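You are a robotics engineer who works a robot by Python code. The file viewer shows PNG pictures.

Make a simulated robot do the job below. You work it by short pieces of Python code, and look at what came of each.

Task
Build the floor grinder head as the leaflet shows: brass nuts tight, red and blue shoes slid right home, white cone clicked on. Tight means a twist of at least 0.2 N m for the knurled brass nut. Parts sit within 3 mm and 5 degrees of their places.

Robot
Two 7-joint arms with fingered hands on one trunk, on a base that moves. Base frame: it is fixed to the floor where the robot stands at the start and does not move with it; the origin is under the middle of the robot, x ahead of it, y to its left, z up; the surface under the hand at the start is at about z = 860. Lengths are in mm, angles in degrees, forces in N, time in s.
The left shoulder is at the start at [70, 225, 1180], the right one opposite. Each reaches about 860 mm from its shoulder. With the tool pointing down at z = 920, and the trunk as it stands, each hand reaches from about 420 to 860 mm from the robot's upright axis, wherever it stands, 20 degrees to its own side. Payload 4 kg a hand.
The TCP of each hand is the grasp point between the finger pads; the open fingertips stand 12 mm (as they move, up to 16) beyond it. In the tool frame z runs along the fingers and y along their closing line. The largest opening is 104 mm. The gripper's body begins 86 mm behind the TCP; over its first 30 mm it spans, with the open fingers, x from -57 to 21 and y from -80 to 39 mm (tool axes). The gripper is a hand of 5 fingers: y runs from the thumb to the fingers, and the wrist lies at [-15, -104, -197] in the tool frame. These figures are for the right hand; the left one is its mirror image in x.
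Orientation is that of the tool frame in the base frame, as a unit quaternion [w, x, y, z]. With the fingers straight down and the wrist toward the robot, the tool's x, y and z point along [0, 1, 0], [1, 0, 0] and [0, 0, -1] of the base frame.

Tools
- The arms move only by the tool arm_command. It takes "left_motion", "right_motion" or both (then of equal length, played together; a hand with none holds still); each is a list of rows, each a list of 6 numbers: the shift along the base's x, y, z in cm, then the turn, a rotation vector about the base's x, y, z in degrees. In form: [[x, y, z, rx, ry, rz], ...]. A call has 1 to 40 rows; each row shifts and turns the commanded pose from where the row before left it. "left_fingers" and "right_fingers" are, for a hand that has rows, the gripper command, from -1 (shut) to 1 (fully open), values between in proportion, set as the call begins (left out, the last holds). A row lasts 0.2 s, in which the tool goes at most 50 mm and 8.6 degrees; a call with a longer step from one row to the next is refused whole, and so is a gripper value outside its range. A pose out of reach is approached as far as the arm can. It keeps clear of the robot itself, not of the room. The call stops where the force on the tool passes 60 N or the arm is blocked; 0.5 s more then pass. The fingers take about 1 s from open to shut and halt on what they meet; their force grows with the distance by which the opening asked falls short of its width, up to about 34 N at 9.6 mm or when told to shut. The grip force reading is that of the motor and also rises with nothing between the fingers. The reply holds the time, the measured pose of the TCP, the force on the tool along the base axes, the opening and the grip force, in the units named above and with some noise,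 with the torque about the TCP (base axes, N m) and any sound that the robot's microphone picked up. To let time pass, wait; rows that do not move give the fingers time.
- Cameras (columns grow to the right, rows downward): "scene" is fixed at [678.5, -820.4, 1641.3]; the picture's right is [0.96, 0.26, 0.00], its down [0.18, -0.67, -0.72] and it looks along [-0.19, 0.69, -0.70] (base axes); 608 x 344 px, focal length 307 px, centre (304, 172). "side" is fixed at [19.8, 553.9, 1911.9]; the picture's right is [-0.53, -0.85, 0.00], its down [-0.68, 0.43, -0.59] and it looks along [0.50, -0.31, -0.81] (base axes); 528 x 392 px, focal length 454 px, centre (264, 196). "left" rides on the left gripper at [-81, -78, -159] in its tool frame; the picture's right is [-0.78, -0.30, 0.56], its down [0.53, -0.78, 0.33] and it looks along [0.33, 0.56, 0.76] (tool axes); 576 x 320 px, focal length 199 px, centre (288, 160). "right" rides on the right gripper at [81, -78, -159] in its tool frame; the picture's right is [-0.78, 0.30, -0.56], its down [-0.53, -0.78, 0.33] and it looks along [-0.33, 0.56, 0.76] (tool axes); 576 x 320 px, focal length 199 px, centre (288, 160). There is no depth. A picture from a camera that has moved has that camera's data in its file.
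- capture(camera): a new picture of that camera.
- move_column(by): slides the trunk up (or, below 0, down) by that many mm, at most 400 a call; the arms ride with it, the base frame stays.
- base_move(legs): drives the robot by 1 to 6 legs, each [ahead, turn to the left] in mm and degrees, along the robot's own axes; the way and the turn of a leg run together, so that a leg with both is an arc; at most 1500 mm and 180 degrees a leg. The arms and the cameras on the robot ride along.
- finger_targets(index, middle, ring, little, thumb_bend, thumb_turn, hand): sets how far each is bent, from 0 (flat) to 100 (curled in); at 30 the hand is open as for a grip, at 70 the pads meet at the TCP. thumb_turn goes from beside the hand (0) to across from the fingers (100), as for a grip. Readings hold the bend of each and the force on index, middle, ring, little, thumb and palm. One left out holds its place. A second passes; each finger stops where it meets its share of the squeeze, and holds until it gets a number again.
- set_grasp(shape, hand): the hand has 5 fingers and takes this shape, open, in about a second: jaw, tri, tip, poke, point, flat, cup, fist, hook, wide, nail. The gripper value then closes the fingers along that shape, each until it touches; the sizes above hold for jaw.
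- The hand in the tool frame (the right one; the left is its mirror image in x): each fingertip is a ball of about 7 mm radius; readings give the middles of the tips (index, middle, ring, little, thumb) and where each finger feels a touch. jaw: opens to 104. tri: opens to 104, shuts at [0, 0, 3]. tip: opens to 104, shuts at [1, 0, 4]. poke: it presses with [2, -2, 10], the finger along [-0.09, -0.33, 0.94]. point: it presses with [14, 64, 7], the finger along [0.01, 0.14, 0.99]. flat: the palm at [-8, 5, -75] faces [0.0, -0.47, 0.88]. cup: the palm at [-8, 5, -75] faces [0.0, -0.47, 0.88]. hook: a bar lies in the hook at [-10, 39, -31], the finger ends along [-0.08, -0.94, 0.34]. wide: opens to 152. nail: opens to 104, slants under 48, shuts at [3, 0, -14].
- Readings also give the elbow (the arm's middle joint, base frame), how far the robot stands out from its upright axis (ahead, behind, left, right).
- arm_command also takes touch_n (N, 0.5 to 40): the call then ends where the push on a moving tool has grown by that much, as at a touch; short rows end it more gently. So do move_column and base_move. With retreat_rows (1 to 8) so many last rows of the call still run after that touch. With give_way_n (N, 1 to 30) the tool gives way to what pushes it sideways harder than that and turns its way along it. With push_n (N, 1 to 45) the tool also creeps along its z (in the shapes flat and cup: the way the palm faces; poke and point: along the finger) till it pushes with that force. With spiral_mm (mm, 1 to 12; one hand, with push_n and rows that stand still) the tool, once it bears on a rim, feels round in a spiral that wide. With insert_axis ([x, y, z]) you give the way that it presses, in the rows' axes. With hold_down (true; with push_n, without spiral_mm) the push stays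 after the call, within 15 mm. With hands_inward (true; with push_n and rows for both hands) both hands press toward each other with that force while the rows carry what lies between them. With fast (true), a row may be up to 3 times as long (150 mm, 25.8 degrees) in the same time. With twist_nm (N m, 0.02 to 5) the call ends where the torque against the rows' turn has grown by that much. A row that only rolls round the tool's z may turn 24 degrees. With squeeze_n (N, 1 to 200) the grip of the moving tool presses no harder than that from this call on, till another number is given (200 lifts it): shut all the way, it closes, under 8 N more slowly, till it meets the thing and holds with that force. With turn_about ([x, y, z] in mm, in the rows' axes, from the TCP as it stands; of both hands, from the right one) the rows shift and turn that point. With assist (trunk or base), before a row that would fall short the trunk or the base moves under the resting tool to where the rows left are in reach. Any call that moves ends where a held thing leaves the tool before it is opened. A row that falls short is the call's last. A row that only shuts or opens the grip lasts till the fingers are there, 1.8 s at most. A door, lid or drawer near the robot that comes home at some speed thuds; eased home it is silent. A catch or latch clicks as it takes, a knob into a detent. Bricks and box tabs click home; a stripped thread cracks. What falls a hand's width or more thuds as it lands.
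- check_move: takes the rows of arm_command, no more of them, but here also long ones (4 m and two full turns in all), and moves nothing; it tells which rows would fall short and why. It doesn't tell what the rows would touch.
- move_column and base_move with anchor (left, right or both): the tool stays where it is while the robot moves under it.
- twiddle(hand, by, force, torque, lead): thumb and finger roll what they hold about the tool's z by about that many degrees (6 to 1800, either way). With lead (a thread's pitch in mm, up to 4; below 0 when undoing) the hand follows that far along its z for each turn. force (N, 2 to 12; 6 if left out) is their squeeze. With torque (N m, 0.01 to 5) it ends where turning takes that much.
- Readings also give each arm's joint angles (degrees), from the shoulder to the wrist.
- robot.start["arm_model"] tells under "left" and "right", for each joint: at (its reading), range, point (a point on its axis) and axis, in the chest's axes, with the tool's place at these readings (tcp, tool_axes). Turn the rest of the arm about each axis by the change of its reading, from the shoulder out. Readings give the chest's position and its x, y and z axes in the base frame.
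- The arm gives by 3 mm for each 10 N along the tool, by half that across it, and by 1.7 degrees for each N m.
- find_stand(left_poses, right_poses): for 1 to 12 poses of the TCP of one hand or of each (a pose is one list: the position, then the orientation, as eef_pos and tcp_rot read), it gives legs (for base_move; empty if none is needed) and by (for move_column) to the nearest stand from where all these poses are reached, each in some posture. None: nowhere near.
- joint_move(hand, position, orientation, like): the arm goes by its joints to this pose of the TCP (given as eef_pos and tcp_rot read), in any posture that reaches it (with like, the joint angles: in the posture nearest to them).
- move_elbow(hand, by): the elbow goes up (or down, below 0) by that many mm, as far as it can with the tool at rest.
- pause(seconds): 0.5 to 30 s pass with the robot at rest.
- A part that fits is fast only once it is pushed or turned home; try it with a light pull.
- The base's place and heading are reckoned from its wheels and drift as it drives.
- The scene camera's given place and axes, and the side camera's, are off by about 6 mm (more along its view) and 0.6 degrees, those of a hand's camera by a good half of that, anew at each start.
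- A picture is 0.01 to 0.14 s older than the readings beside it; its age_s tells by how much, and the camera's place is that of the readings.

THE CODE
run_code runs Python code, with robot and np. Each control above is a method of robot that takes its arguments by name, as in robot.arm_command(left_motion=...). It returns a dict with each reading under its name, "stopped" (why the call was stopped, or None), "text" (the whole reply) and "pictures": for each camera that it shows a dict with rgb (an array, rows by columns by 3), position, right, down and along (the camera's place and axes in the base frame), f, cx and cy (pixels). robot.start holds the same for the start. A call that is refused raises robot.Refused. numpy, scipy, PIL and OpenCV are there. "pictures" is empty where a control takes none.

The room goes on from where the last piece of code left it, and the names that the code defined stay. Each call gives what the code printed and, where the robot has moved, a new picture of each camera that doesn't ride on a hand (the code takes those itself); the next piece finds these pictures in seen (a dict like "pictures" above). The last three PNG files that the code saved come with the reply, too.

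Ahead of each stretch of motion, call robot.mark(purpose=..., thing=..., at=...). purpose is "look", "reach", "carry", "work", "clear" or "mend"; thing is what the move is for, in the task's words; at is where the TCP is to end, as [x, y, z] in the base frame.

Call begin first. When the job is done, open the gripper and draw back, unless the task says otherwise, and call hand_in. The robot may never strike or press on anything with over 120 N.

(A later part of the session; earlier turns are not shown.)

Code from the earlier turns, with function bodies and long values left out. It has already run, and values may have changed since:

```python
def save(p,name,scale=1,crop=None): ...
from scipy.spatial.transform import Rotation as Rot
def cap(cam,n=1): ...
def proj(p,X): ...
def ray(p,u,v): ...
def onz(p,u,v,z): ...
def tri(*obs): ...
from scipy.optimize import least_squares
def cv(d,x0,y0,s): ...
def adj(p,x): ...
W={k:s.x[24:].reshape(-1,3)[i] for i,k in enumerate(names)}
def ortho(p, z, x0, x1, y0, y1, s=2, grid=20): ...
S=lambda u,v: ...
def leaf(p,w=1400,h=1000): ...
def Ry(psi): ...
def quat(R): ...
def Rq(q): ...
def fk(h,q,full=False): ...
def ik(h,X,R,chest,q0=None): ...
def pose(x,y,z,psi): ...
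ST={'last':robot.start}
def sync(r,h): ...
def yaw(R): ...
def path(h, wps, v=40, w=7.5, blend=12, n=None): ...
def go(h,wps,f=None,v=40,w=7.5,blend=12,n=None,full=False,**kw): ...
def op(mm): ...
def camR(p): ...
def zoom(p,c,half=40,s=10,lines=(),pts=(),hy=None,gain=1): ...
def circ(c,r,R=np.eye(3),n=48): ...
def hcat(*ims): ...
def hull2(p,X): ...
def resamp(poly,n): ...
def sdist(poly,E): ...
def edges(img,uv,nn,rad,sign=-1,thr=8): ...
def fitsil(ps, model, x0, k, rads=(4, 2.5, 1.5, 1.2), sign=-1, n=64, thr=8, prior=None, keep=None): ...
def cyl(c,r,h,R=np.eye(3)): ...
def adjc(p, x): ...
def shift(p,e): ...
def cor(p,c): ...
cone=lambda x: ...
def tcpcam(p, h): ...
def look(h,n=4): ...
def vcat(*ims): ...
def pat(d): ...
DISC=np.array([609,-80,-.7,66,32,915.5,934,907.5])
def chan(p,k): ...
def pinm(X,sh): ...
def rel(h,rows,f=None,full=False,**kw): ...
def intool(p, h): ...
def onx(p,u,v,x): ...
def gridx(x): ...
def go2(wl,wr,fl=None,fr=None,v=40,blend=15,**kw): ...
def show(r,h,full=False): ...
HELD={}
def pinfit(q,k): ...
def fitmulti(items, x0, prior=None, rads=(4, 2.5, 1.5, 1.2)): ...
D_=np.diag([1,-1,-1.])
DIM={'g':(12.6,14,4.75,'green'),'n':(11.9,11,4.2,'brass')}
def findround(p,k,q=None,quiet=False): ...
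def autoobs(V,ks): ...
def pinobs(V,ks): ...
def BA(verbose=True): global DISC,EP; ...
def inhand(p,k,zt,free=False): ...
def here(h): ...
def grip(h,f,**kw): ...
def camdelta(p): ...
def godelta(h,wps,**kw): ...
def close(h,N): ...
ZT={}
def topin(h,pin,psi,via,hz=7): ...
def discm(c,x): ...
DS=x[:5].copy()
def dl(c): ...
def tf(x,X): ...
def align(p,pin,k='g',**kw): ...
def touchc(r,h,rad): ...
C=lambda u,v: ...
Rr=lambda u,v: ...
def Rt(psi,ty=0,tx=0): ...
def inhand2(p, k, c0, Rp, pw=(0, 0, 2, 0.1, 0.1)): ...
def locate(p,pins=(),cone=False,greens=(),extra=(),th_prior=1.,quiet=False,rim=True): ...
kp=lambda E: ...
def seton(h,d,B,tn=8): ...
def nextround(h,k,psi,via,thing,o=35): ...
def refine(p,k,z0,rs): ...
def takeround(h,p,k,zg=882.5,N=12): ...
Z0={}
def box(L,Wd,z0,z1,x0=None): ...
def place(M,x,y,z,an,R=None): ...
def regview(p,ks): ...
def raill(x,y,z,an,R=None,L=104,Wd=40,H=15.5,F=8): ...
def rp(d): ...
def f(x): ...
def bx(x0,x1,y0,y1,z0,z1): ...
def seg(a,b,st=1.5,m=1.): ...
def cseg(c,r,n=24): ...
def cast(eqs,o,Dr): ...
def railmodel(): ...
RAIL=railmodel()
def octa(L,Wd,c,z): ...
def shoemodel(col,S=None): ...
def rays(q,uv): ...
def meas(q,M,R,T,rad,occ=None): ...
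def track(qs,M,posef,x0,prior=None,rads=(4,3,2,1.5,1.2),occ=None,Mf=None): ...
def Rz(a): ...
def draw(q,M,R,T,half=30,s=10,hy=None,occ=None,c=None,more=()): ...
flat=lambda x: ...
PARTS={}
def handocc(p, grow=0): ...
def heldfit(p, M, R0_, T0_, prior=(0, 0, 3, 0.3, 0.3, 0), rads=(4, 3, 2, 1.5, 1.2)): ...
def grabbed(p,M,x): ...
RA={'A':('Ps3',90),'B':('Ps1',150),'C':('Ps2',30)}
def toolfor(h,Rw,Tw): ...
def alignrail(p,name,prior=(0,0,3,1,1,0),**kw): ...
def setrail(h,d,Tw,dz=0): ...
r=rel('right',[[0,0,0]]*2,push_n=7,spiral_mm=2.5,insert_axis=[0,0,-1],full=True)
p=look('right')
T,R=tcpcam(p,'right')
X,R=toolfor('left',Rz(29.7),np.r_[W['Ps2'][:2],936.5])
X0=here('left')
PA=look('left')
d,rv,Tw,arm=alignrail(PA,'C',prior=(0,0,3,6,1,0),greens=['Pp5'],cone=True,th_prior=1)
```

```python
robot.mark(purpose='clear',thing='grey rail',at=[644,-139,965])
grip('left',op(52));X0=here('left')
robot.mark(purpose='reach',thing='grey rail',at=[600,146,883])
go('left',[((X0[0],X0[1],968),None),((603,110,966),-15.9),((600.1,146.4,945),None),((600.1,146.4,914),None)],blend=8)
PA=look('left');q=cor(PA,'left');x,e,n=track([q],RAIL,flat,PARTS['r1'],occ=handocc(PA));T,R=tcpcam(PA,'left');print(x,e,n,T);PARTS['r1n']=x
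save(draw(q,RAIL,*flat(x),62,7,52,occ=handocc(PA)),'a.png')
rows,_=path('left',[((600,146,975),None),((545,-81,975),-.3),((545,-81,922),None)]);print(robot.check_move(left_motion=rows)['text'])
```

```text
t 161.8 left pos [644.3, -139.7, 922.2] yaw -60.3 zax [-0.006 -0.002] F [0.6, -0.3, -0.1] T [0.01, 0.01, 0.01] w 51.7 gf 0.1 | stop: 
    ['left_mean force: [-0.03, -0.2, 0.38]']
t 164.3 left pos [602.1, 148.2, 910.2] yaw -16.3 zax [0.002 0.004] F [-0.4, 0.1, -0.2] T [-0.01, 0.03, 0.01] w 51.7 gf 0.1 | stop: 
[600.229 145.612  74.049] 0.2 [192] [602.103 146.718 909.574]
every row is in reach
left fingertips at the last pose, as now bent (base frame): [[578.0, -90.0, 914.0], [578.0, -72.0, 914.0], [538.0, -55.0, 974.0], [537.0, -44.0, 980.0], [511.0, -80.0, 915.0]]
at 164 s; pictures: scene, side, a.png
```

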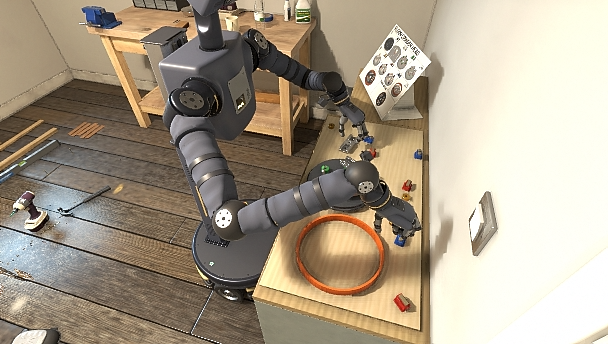

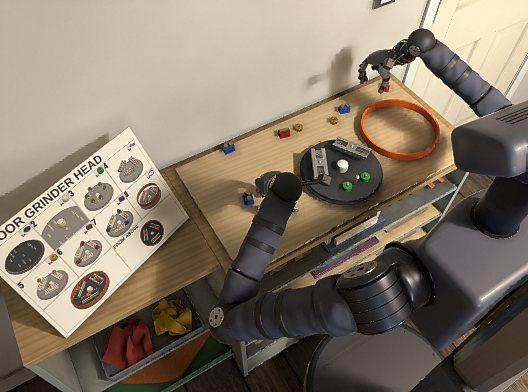

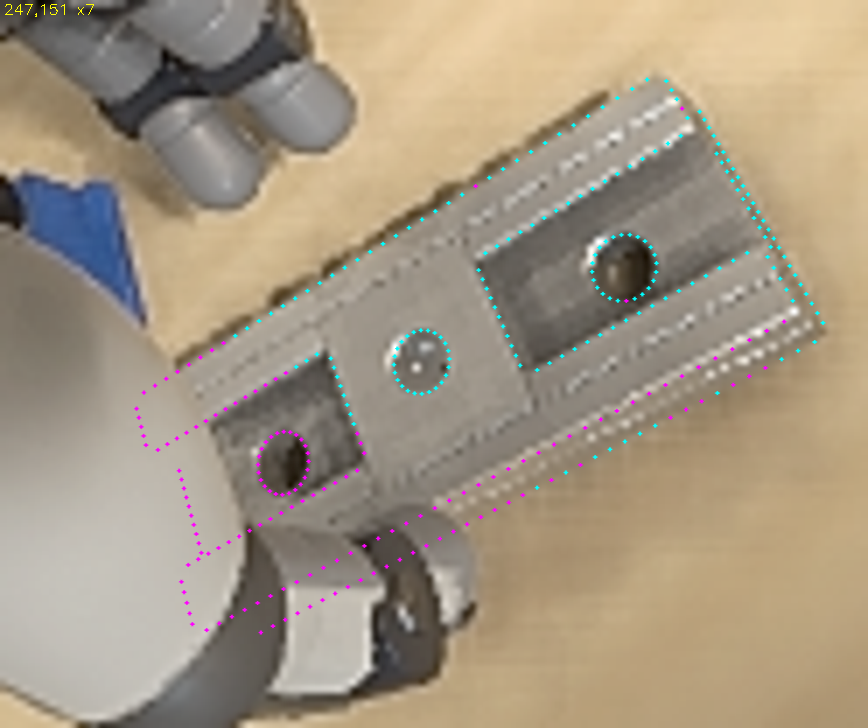

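```python
d=np.r_[x[:2],883]-T;d[2]-=camdelta(PA)[2]/2
godelta('left',[((d[0],d[1],d[2]*.4),None),(d,None)],v=14,blend=3)
r=close('left',20);sync(r,'left');PA=look('left');grabbed(PA,RAIL,PARTS['r1n'])
X,R=toolfor('left',Rz(89.7),np.r_[W['Ps3'][:2],937]);X0=here('left');print(X,yaw(R))
robot.mark(purpose='carry',thing='grey rail',at=[float(X[0]),float(X[1]),922])
go('left',[((X0[0],X0[1],935),None),((X0[0]-15,X0[1]-20,972),None),((X[0],X[1],972),R),(X,None)],blend=8,v=35,full=True)
PA=look('left');save(PA,'c.png',2.5)
d,rv,Tw,arm=alignrail(PA,'A',prior=(0,0,3,6,1,0),cone=False,th_prior=3)
```

```text
t 165.4 left pos [598.9, 146.1, 883.3] yaw -16.3 zax [0.002 0.004] F [0.4, -0.4, 0.7] T [0.01, -0.01, -0.02] w 51.7 gf 0.0 | stop: 
t 166.9 left pos [599.1, 145.7, 883.4] yaw -16.3 zax [0.005 0.004] F [0.8, 0.2, -0.2] T [-0.03, -0.03, -0.02] w 32.7 gf 19.8 | stop: 
    ['left_mean force: [-0.04, 0.0, 0.13]', 'left_touch: [[-8.0, 20.3, 4.3], [8.8, 18.9, 4.9], -, -, [-0.4, -19.9, 2.5]]']
    tips [[-8.5, 23.3, 3.8], [9.1, 23.6, 4.2], [25.8, -7.3, -59.9], [35.2, -8.1, -67.4], [0.4, -24.9, 4.0]] ff [9.5, 8.9, 0.0, 0.0, 17.9, 0.0] 
    q [32.0, 40.0, -41.9, 124.7, 31.5, -84.7, 38.5] elbow [338.8, 428.7, 966.0]
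left in hand [ 1.43   0.014 13.411] [1.155 0.93  0.001 0.001 0.    0.596] 0.24 [168]
[544.657 -82.545 950.408] -1.211411399337857
t 169.6 left pos [544.7, -82.0, 950.7] yaw -1.1 zax [-0.001 -0.001] F [-0.1, -0.4, -1.1] T [-0.03, -0.03, -0.01] w 32.2 gf 19.8 | stop: 
    ['left_touch: [[-8.8, 19.0, 4.0], [9.4, 19.0, 4.0], -, -, [-0.9, -21.2, 3.0]]']
    tips [[-8.6, 23.4, 4.6], [9.1, 23.6, 4.2], [25.3, -3.5, -65.3], [37.1, -6.1, -71.3], [0.4, -24.9, 4.0]] ff [10.2, 9.3, 0.1, 0.0, 19.4, 0.0] 
    q [73.2, 4.8, -82.8, 113.0, 38.9, -107.9, 94.8] elbow [502.8, 233.8, 1090.1]
held change [-0.321  0.549  0.044  0.023  0.08  -1.061] 0.23 [179] tool [ 1.1   -0.53  13.366]
touch mid y -1.0999999999999996
locate [-0.88   1.318  0.677 -0.062 -0.025  0.006] 0.13 [70]
rail bottom [543.103 -81.094 937.047] to stud top [ 0.737  1.352 -4.113] turn [ 0.278 -0.367  0.578]
at 170 s; pictures: scene, side, c.png, a.png
```

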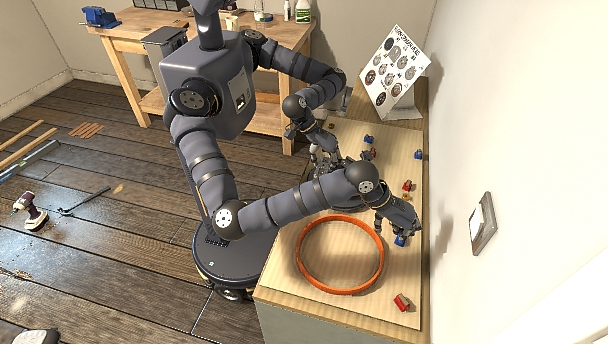

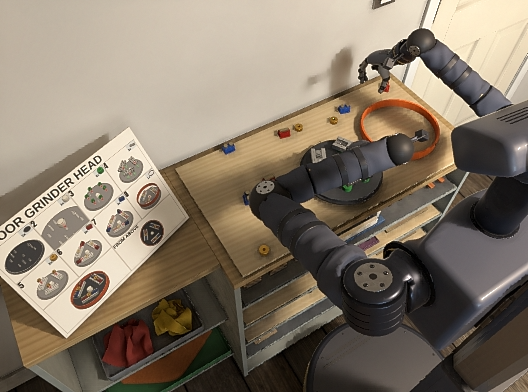

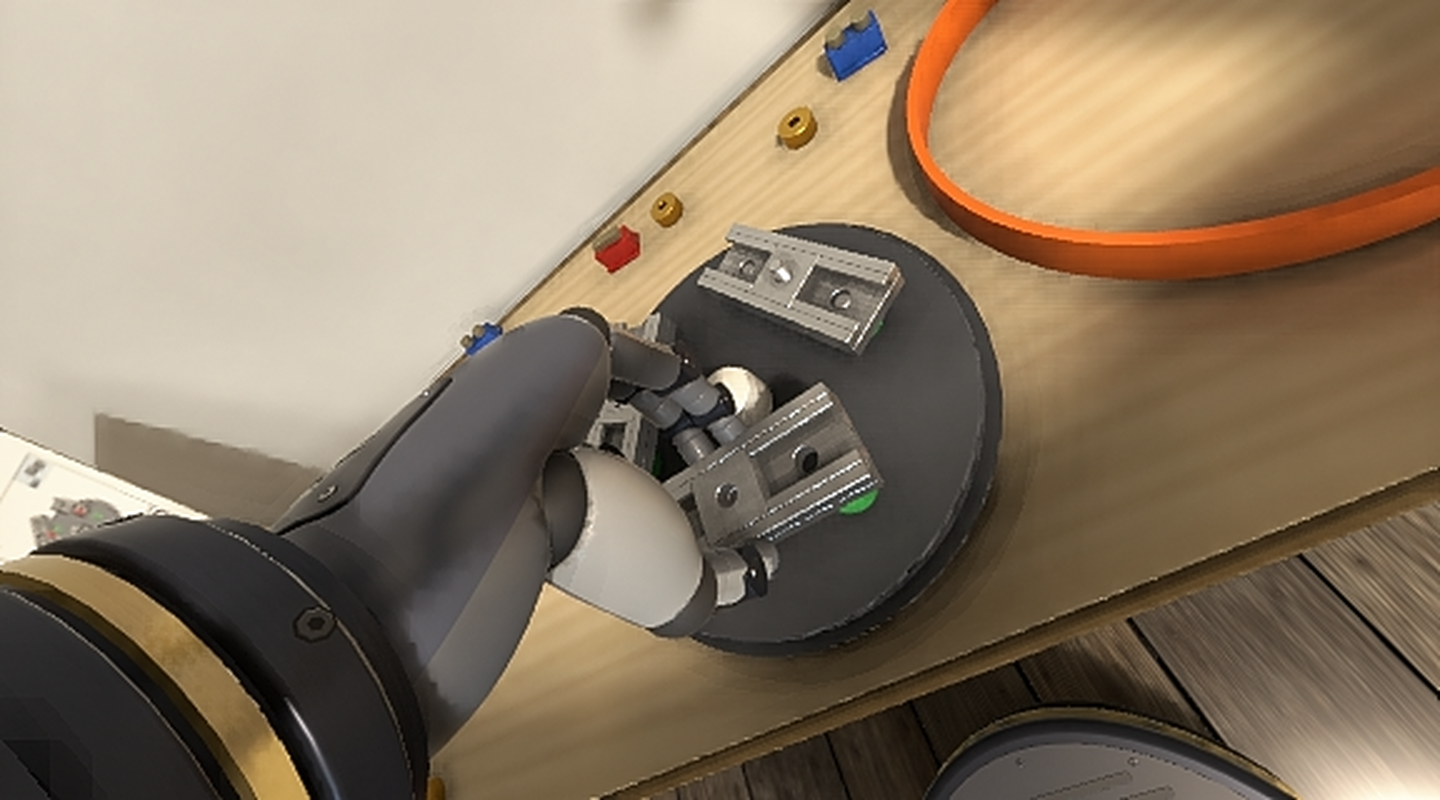

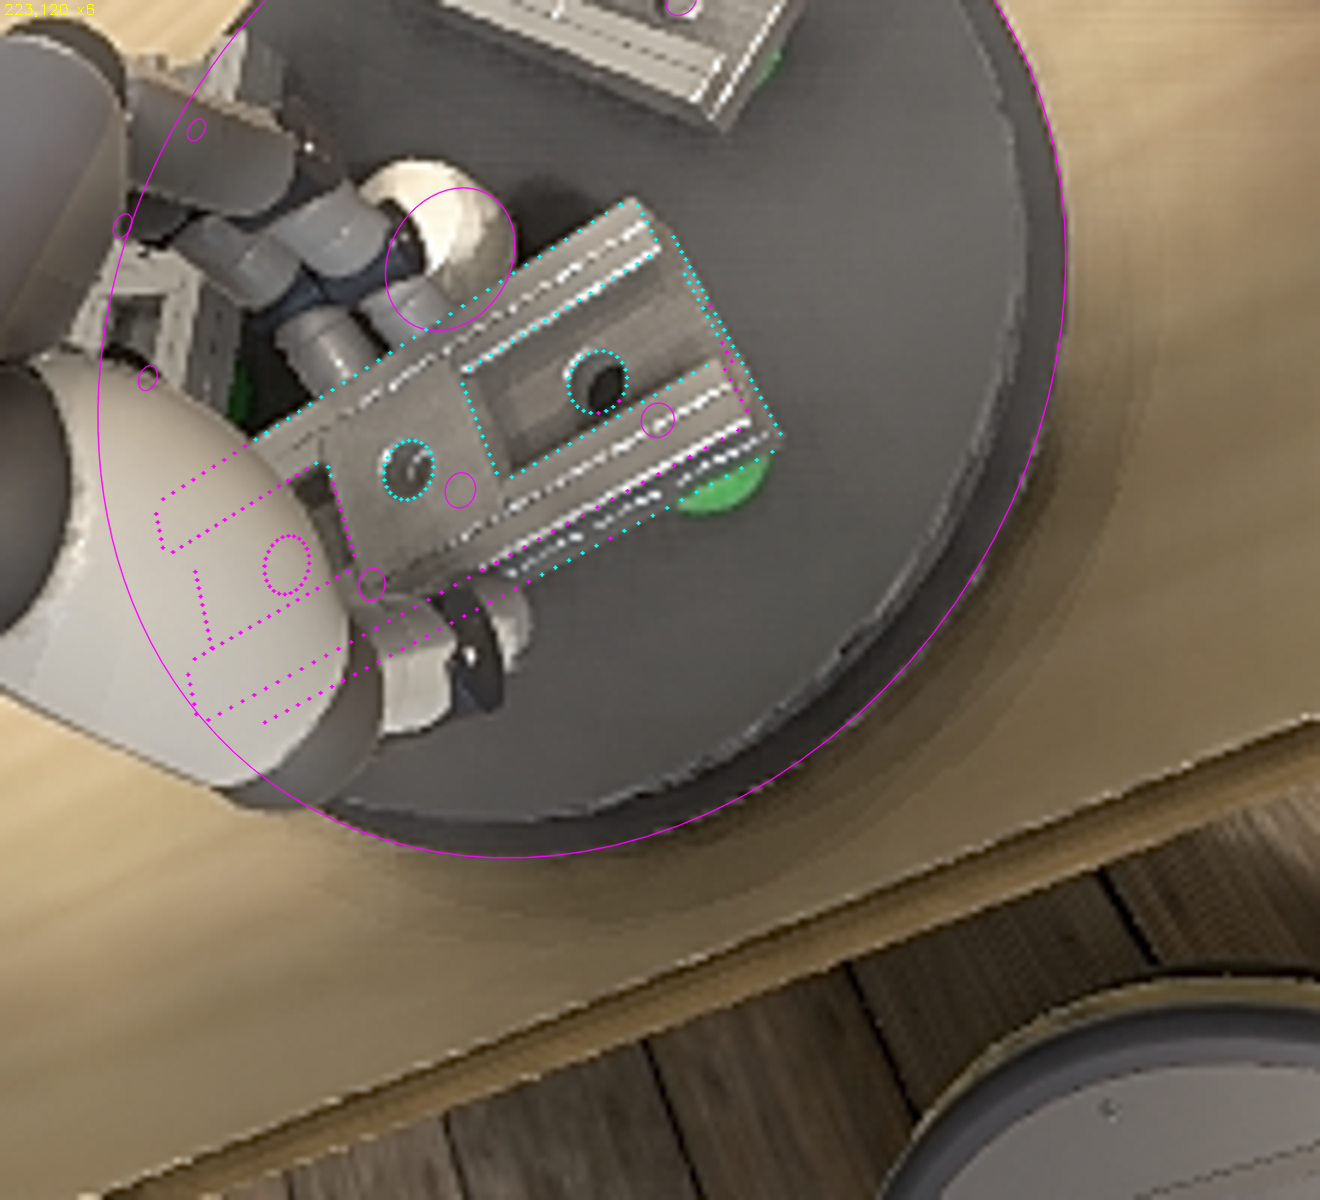

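```python
zb=setrail('left',d*.9,Tw,.6)
```

```text
t 172.6 left pos [545.4, -80.4, 922.8] yaw -0.6 zax [-0.001 -0.004] F [1.4, 0.6, 0.6] T [0.01, -0.03, -0.04] w 32.8 gf 19.9 | stop: stopped in row 12 (left hand): the force on the tool changed by as much as was asked; the commanded pose now l
bottom z 909.0768713198199
at 173 s; pictures: scene, side, b.png
```

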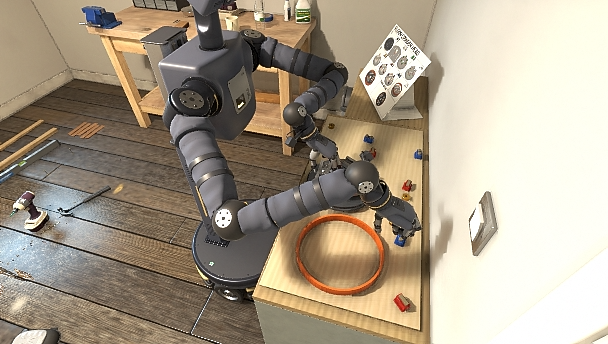

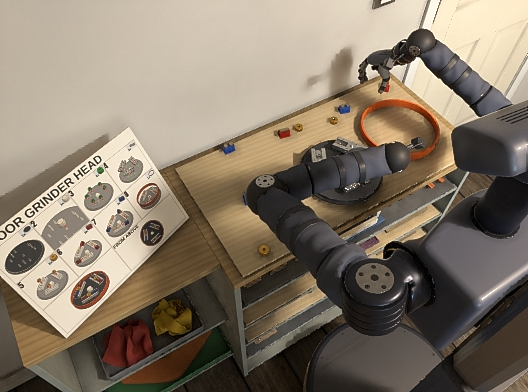

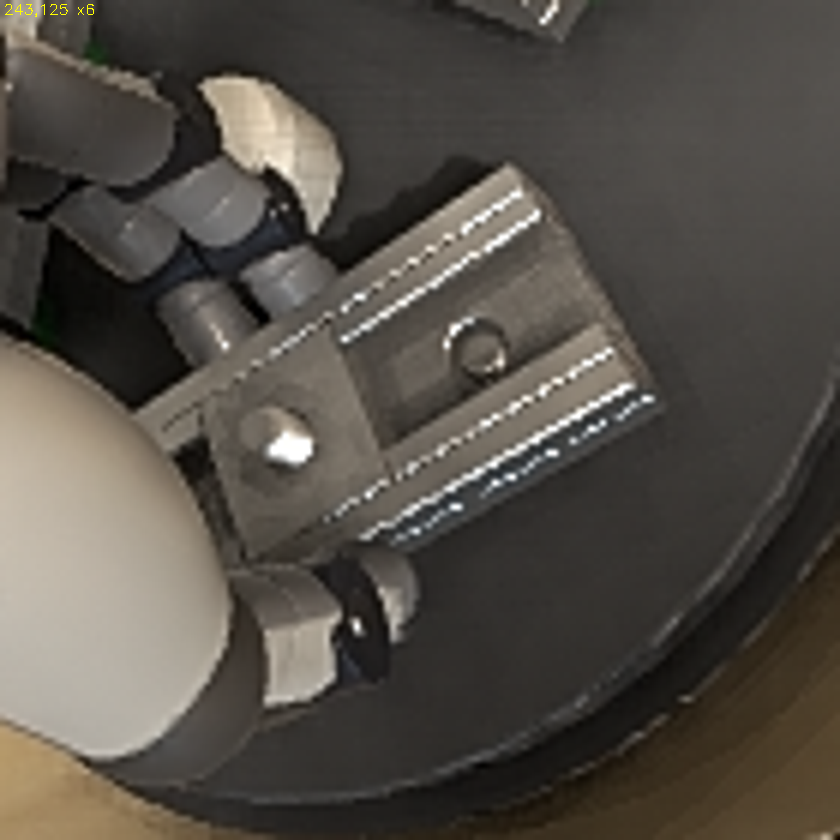

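```python
findround(PA,'nB');findround(PA,'nC')
robot.mark(purpose='clear',thing='grey rail',at=[545,-80,968])
grip('left',op(50));X0=here('left')
robot.mark(purpose='reach',thing='brass nut',at=[508,247,882])
go('left',[((X0[0],X0[1],968),None),((520,200,968),-25)],blend=10)
r=robot.set_grasp(shape='tip',hand='left');r=robot.set_grasp(shape='tip',hand='right');ST['last']=r;sync(r,'left');sync(r,'right')
r=go2([((508,247,945),None),((508,247,912),None)],[((794,-194,960),15),((794,-194,912),None)],fl=op(36),fr=op(36),v=25)
PA=look('left');PB=look('right');a=findround(PA,'nA');b=findround(PB,'nC');print(camdelta(PA),camdelta(PB),r['left_fingertips'],r['right_fingertips'])
save(hcat(zoom(PA,(310,198),50,7),zoom(PB,(266,198),50,7)),'a.png')
```

```text
nB [825.1  -79.33  12.54] 0.1 [64]
nC [ 792.51 -192.69   12.65] 0.11 [63]
t 174.1 left pos [544.3, -79.6, 920.6] yaw -0.6 zax [-0.001 -0.004] F [-0.9, 0.3, -0.9] T [-0.01, 0.0, 0.04] w 50.5 gf 0.0 | stop: 
    ['left_mean force: [0.09, 0.09, 0.58]']
t 176.8 left pos [519.9, 199.6, 969.1] yaw -24.9 zax [ 0.003 -0.001] F [0.4, 0.5, 0.5] T [0.0, -0.01, -0.01] w 50.5 gf 0.1 | stop: 
t 180.8 left pos [508.1, 246.8, 912.9] yaw -24.9 zax [ 0.003 -0.001] F [0.0, -0.4, 0.6] T [0.0, 0.01, 0.0] w 34.9 gf 0.1 | stop: 
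t 180.8 right pos [796.7, -193.9, 911.0] yaw 14.9 zax [-0.005  0.004] F [0.5, 1.1, 0.1] T [-0.04, 0.03, 0.01] w 34.6 gf 0.0 | stop: 
nA [506.43 247.22  11.9 ] 0.31 [63]
nC [ 791.91 -194.36   12.06] 0.19 [62]
[-1.148  0.059  1.758] [ 1.183 -0.919 -0.147] [[-0.7, 24.4, 4.0], [9.9, -4.2, -47.7], [25.3, -7.6, -55.1], [35.5, -8.2, -61.5], [-1.1, -25.7, 3.2]] [[1.1, 24.7, 3.3], [-9.6, -4.0, -46.4], [-24.6, -6.7, -55.0], [-36.7, -7.5, -62.3], [0.0, -25.7, 2.9]]
at 181 s; pictures: scene, side, a.png
```

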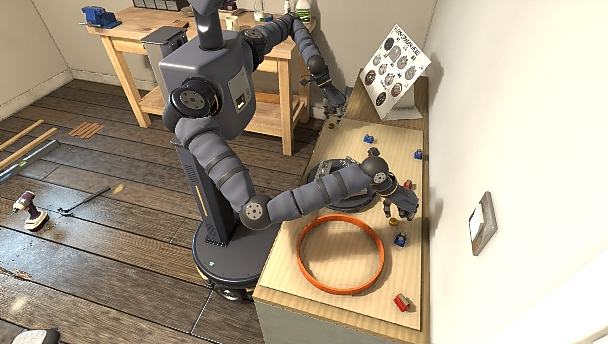

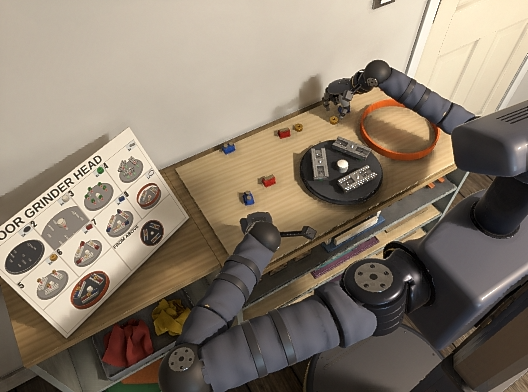

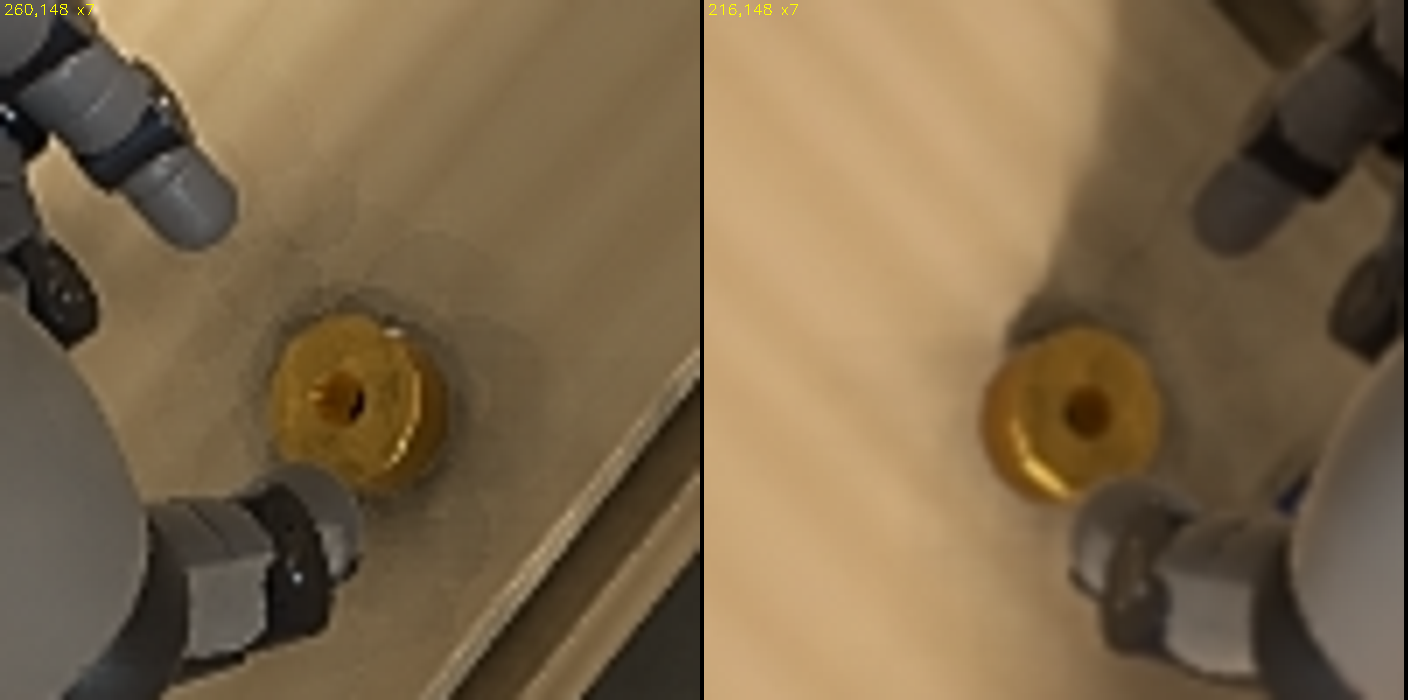

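```python
ds={}
for h,p,g in(('left',PA,a[0]),('right',PB,b[0])):
    T,R=tcpcam(p,h);ds[h]=np.r_[g,888]-T-[0,0,camdelta(p)[2]/2]
r=go2(*[[(here(h)+ds[h]*[1,1,.4],None),(here(h)+ds[h],None)] for h in('left','right')],v=14,blend=3)
for h,k in(('left','nA'),('right','nC')):
    p=look(h);g=findround(p,k)[0];T,R=tcpcam(p,h);d=g-T[:2];print(h,'off',d)
    r=rel(h,[[d[0]*.7,d[1]*.7,-2]]+[[0,0,-2]]*5+[[0,0,1.2]],touch_n=2,retreat_rows=1)
r=robot.arm_command(left_motion=[[0]*6],right_motion=[[0]*6],left_fingers=-1,right_fingers=-1,squeeze_n=10);ST['last']=r
if min(r['left_finger_force'],r['right_finger_force'])<6: r=robot.pause(seconds=.5);ST['last']=r
for h in('left','right'): show(r,h,True);sync(r,h)
PA=look('left');PB=look('right');save(hcat(zoom(PA,(300,198),40,9),zoom(PB,(276,198),40,9)),'a.png')
for h,p in(('left',PA),('right',PB)):
    T,R=tcpcam(p,h);Z0[h]=ZT[h]=(T[2]+r[h+'_eef_pos'][2])/2-881;x,e,n,o=inhand(p,'n',ZT[h]);HELD[h]=x;print(h,x,e,n)
```

```text
t 181.8 left pos [507.1, 246.4, 889.1] yaw -24.9 zax [ 0.003 -0.001] F [0.3, -0.1, -1.0] T [0.0, 0.0, -0.01] w 35.5 gf 0.0 | stop: 
t 181.8 right pos [793.4, -194.9, 887.0] yaw 14.9 zax [-0.005  0.004] F [1.1, -0.7, -0.4] T [-0.01, -0.02, 0.02] w 34.6 gf 0.1 | stop: 
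nA [506.99 247.31  12.05] 0.22 [64]
left off [0.76  1.143]
t 183.9 left pos [506.6, 248.0, 881.2] yaw -24.9 zax [ 0.001 -0.002] F [0.0, -0.1, -0.4] T [0.01, 0.03, 0.0] w 36.4 gf 0.0 | stop: 
    ['a touch in row 6; it went on from row 7']
nC [ 795.03 -193.45   12.11] 0.19 [64]
right off [0.949 0.52 ]
t 186.1 right pos [793.6, -194.1, 882.2] yaw 14.9 zax [-0.005  0.004] F [-0.1, 0.0, 0.1] T [0.01, 0.02, 0.0] w 35.6 gf 0.1 | stop: 
    ['a touch in row 6; it went on from row 7']
t 187.6 left pos [506.5, 247.9, 881.3] yaw -24.9 zax [ 0.003 -0.001] F [0.5, -0.4, -0.7] T [0.01, -0.03, -0.02] w 19.4 gf 9.9 | stop: 
    ['left_mean force: [0.16, 0.14, 0.31]', 'left_touch: [[0.4, 13.3, 3.9], -, -, -, [-2.8, -13.4, 2.2]]']
    tips [[0.1, 16.9, 4.6], [9.4, -4.2, -52.9], [25.3, -7.1, -60.6], [36.6, -6.2, -65.9], [-0.3, -17.9, 3.7]] ff [9.1, 0.1, 0.0, 0.0, 9.0, 0.0] 
    q [69.6, 82.6, -94.0, 138.4, 42.6, -47.2, 47.0] elbow [246.7, 550.1, 1161.0]
t 187.6 right pos [793.7, -194.0, 882.2] yaw 14.9 zax [-0.005  0.004] F [-0.2, -0.1, 0.3] T [0.01, -0.03, 0.01] w 22.1 gf 10.2 | stop: 
    ['right_mean force: [0.25, 0.12, 0.06]', 'right_touch: [[1.2, 10.8, 4.5], -, -, -, [-1.2, -14.0, 1.9]]']
    tips [[0.5, 15.3, 3.5], [-8.6, -4.2, -51.9], [-24.6, -8.1, -59.0], [-36.1, -7.9, -65.9], [-0.6, -19.7, 3.2]] ff [8.8, 0.0, 0.1, 0.0, 8.8, 0.0] 
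    q [52.7, 30.3, -44.8, 78.8, 43.2, -68.5, 16.8] elbow [429.4, -377.2, 1019.4]
left [-1.532 -0.708  0.32   0.006 -0.001] 0.37 [47, 31]
right [-0.19  -1.932  1.119 -0.002 -0.002] 0.32 [47, 11]
at 188 s; pictures: scene, side, a.png
```

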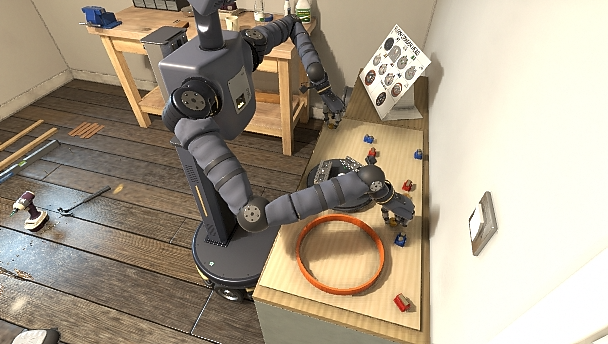

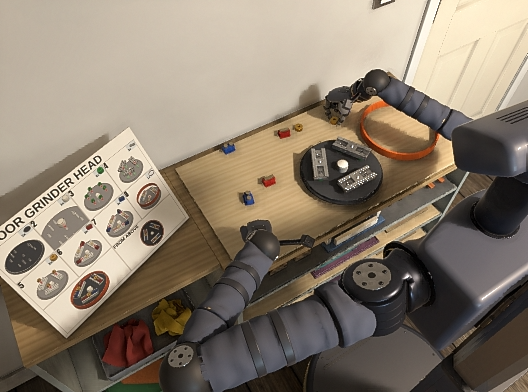

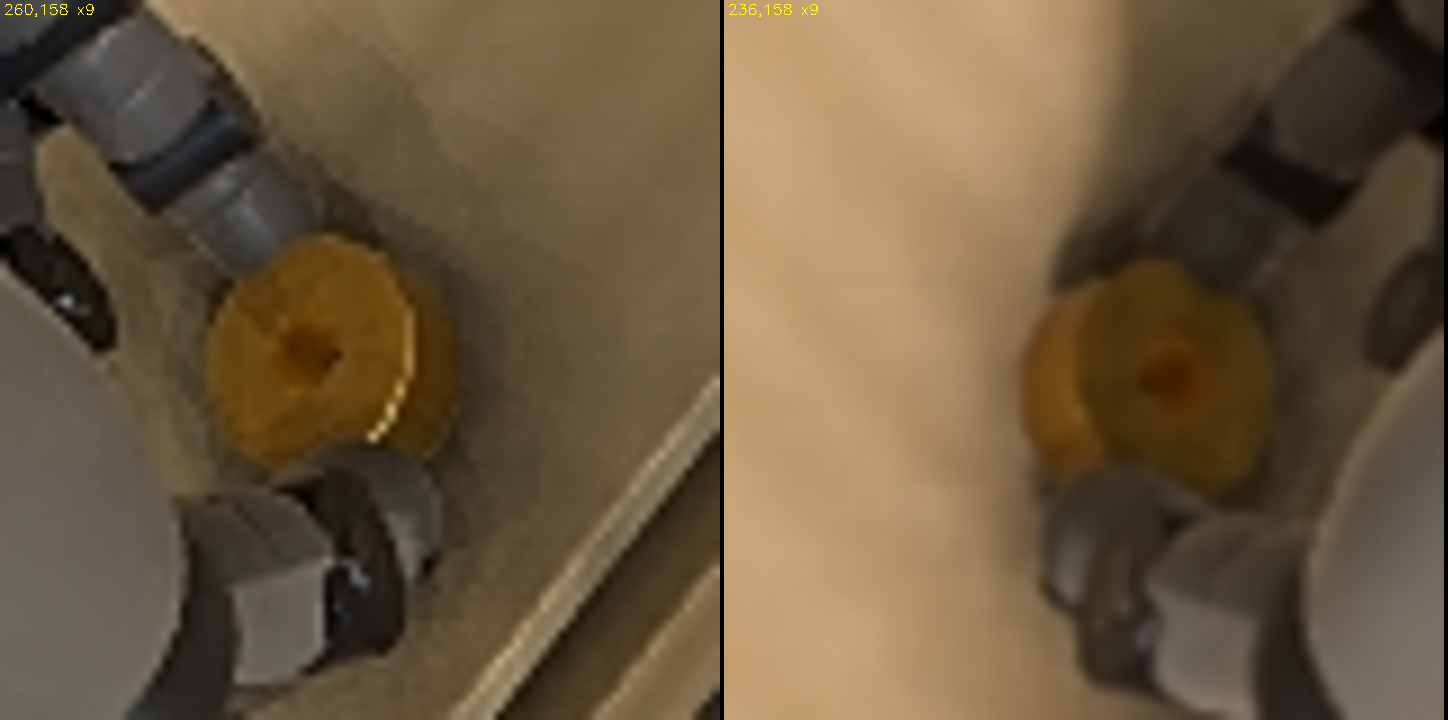

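```python
DIM['n']=(12.4,11,4.2,'brass');ZR=909.
def inhand(p,k,zt,free=False):
    o=intool(p,p['h']);r_,h,rh,c=DIM[k]
    th=proj(o,p['r'][p['h']+'_fingertips'][4])[0];kp=lambda E:np.linalg.norm(E-th,axis=1)>13
    Rx=lambda x:Rot.from_rotvec(np.radians([x[3],x[4],0])).as_matrix()@D_
    its=[(o,lambda x:cyl(x[:3],r_,h,Rx(x)),c,-1,64,kp)]
    if k=='g' or free: its.append((o,lambda x:circ(x[:3],rh,Rx(x))[:-1],'grey',1,32,None))
    x,e,n=fitmulti(its,[0,-1,zt,0,0],prior=[0,0,4,.1 if free else 5,.1 if free else 5])
    return x,e,n,o
def railpose(name): st,an=RA[name];return Rz(an+DISC[2]+.2),np.r_[W[st][:2],ZR]
def locrails(p,names,hide=(),cone=False,zp=1.):
    # shift of the disc as seen in this picture, from its rim and the seated rails
    y,q=locate(p,cone=cone,th_prior=3,quiet=True);ho=handocc(p)
    def occ(uv):
        m=ho(uv,True)
        for X in hide: m|=sdist(hull2(q,X),uv)<1.5
        return m
    DMs=discm(DISC[:2],DS);Er=edges(chan(q,'wood'),*resamp(hull2(q,tf(y,DMs)),120),1.2,1,5)[0];x=y.copy()
    def pf(x,nm):
        R,T=railpose(nm);return Rot.from_rotvec(np.radians(x[3:6])).as_matrix()@R,tf(x,T)
    for rad in(3,2,1.5,1.2):
        ms=[meas(q,RAIL,*pf(x,nm),rad,occ) for nm in names]
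        def f(z):
            r=[.7*sdist(hull2(q,tf(z,DMs)),Er)] if len(Er) else []
            for nm,(i,u,n) in zip(names,ms):
                R,T=pf(z,nm)
                if len(i): r.append(((proj(q,RAIL['E'][i,:3]@R.T+T)-u)*n).sum(1))
            return np.concatenate(r+[z*np.array([.1,.1,zp*.4,3,3,.3])])
        s=least_squares(f,x,loss='cauchy',f_scale=.5);x=s.x
    print('locrails',x,round(float(np.median(np.abs(s.fun))),2),len(Er),[len(m[0]) for m in ms])
    return x,q,{nm:pf(x,nm) for nm in RA},occ
def tostud(h,name,psi,via):
    x=HELD[h];X=W[RA[name][0]]+[0,0,5]-Ry(psi)@[x[0],x[1],x[2]+11];X0=here(h)
    robot.mark(purpose='carry',thing='brass nut',at=[float(v) for v in X-[0,0,12]])
    go(h,[((X0[0],X0[1],935),None)]+via+[((X[0],X[1],974),psi),(X,None)],blend=8)
    return look(h)
def alignnut(p,name,names,**kw):
    h=p['h'];x,e,n,o=inhand(p,'n',ZT[h]);T,R=tcpcam(p,h);B=T+R@[x[0],x[1],x[2]+11]
    print('held',x,e,n,'tilt',inhand(p,'n',ZT[h],True)[0][3:],'touch mid',touchc(p['r'],h,12.4)[1].mean(0))
    y,q,RP,occ=locrails(p,names,hide=[cyl(B+[0,0,11],12.5,11)],**kw);d=tf(y,W[RA[name][0]])-B;print('bottom',B,'to stud top',d)
    save(draw(q,RAIL,*RP[name],80,7,70,occ=occ,c=(288+(25 if h=='left' else -25),195),more=[circ(B,12.4),circ(B+[0,0,11],12.4),circ(B+[0,0,11],4.2),tf(y,dl(DISC)[1])]),'a.png')
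    return d,B
sync(ST['last'],'left')
PA=tostud('left','A',-25,[((512,215,974),None)])
d,B=alignnut(PA,'A',['A','C'])
```

```text
t 190.5 left pos [547.1, -81.9, 948.1] yaw -24.9 zax [ 0.001 -0.002] F [-0.6, 1.1, -0.4] T [-0.03, -0.01, -0.01] w 21.1 gf 4.2 | stop: 
held [-1.464 -0.772  0.385  0.004 -0.002] 0.27 [47] tilt [ 5.665 -3.259] touch mid [-0.75  0.35  3.2 ]
locrails [-0.515  0.915 -0.118 -0.109 -0.271  0.147] 0.19 83 [136, 275]
bottom [545.323 -81.343 936.691] to stud top [-1.237  1.058 -4.837]
at 190 s; pictures: scene, side, a.png
```

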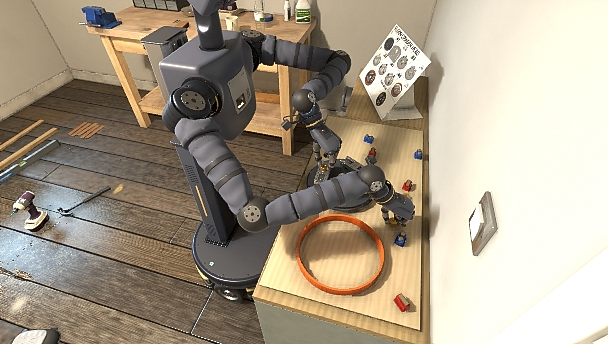

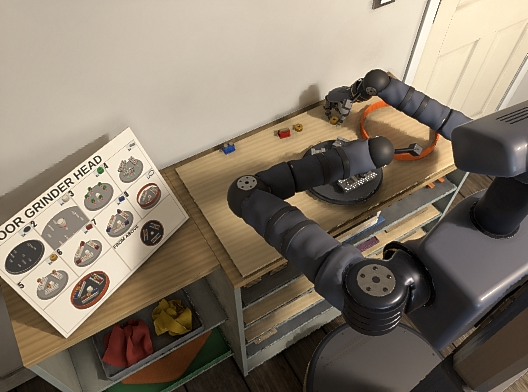

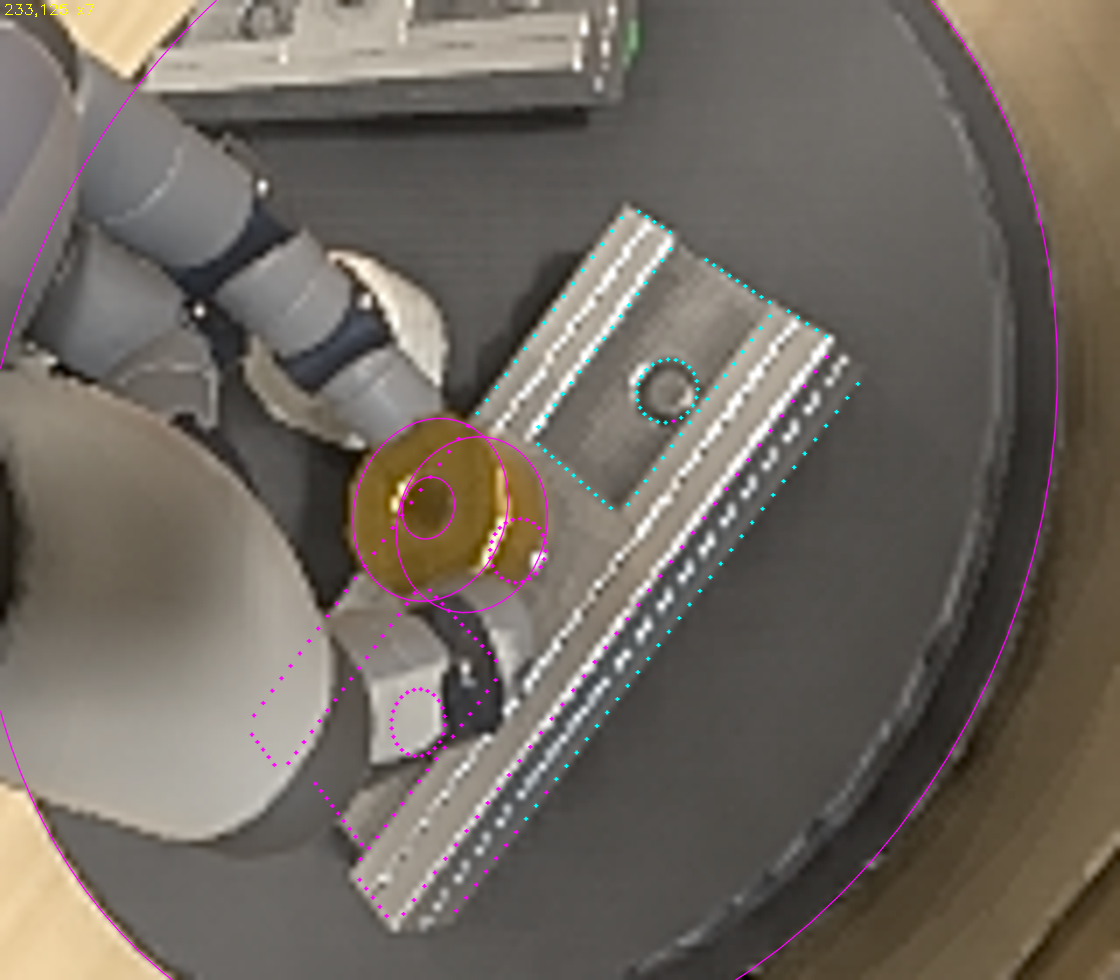

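```python
r=rel('left',[[-1.5,.9,-1.5]]+[[0,0,-2]]*8,touch_n=4,full=True)
PA=look('left');d,B=alignnut(PA,'A',['A','C'])
```

```text
t 192.2 left pos [543.4, -80.3, 942.2] yaw -24.9 zax [ 0.003 -0.001] F [0.5, -1.2, 1.6] T [-0.01, 0.0, 0.01] w 20.7 gf 7.0 | stop: stopped in row 6 (left hand): the force on the tool changed by as much as was asked; the commanded pose now li
    ['left_touch: [[0.2, 14.1, 4.6], -, -, -, [-1.5, -12.4, 3.0]]']
    tips [[-0.3, 17.0, 3.6], [8.4, -2.6, -58.0], [24.4, -4.9, -64.4], [36.8, -5.8, -70.3], [-0.3, -17.9, 3.7]] ff [7.4, 0.1, 0.1, 0.0, 6.0, 0.0] 
    q [80.8, 13.7, -89.7, 117.3, 44.6, -85.0, 79.5] elbow [508.1, 283.6, 1128.5]
held [-1.175 -0.503  0.359  0.005 -0.   ] 0.24 [47] tilt [ 5.14  -0.761] touch mid [-0.65  0.85  3.8 ]
locrails [ 0.289  0.206 -0.644  0.047 -0.238  0.137] 0.22 78 [130, 276]
bottom [543.859 -80.816 930.931] to stud top [ 1.047 -0.242  0.438]
at 192 s; pictures: scene, side, a.png
```

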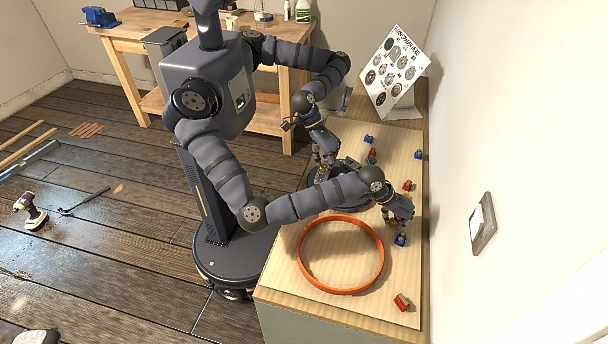

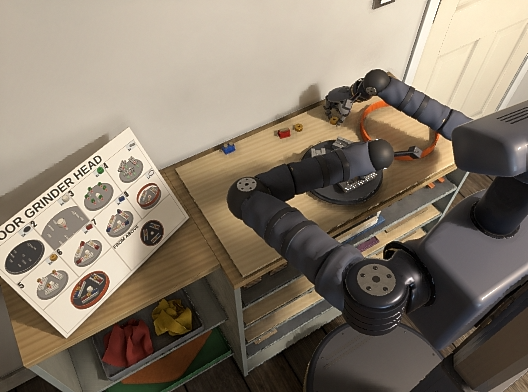

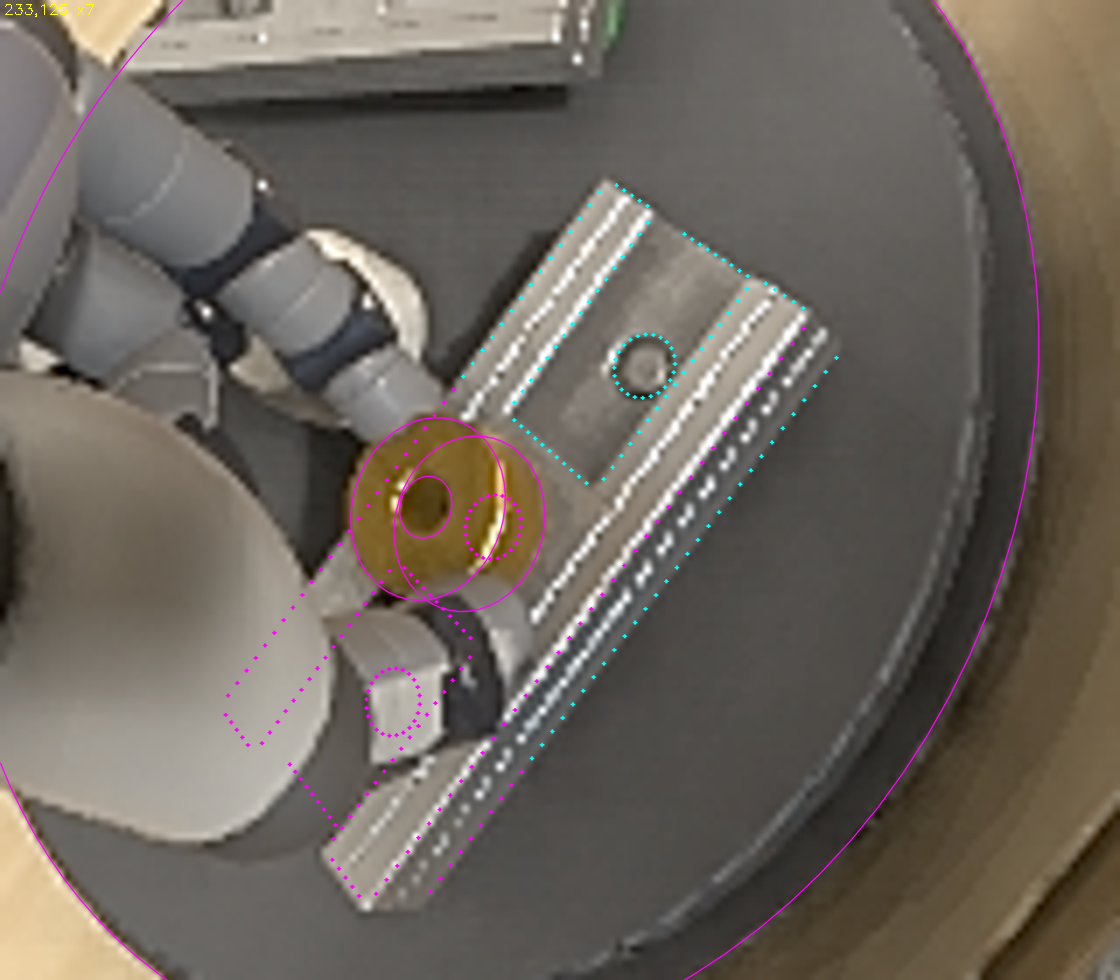

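```python
robot.mark(purpose='work',thing='brass nut',at=[544,-81,935])
r=rel('left',[[.7,-.5,0]]+[[0,0,0]]*4,push_n=4,full=True)
PA=look('left');d,B=alignnut(PA,'A',['A','C'])
```

```text
t 193.4 left pos [544.8, -79.8, 941.9] yaw -24.9 zax [ 0.003 -0.001] F [0.3, -0.7, 3.2] T [0.0, 0.0, -0.03] w 20.1 gf 10.0 | stop: 
    ['left_mean force: [-0.3, -0.51, 2.97]', 'left_touch: [[0.2, 13.0, 4.3], -, -, -, [-0.5, -12.2, 3.4]]']
    tips [[0.2, 16.3, 3.6], [7.9, -2.4, -59.9], [24.5, -3.6, -64.9], [36.8, -5.8, -70.3], [-0.3, -17.9, 3.7]] ff [9.6, 0.0, 0.1, 0.0, 9.2, 0.0] 
    q [80.7, 13.7, -89.8, 117.2, 44.5, -84.9, 79.3] elbow [508.1, 283.6, 1128.5]
held [-0.993 -0.249  0.367  0.007  0.002] 0.34 [47] tilt [ 4.801 -0.358] touch mid [-0.15  0.4   3.85]
locrails [ 0.807  0.656  0.586 -0.037 -0.25   0.14 ] 0.21 73 [132, 277]
bottom [544.898 -80.479 931.609] to stud top [ 0.52  -0.091  0.974]
at 193 s; pictures: scene, side, a.png
```

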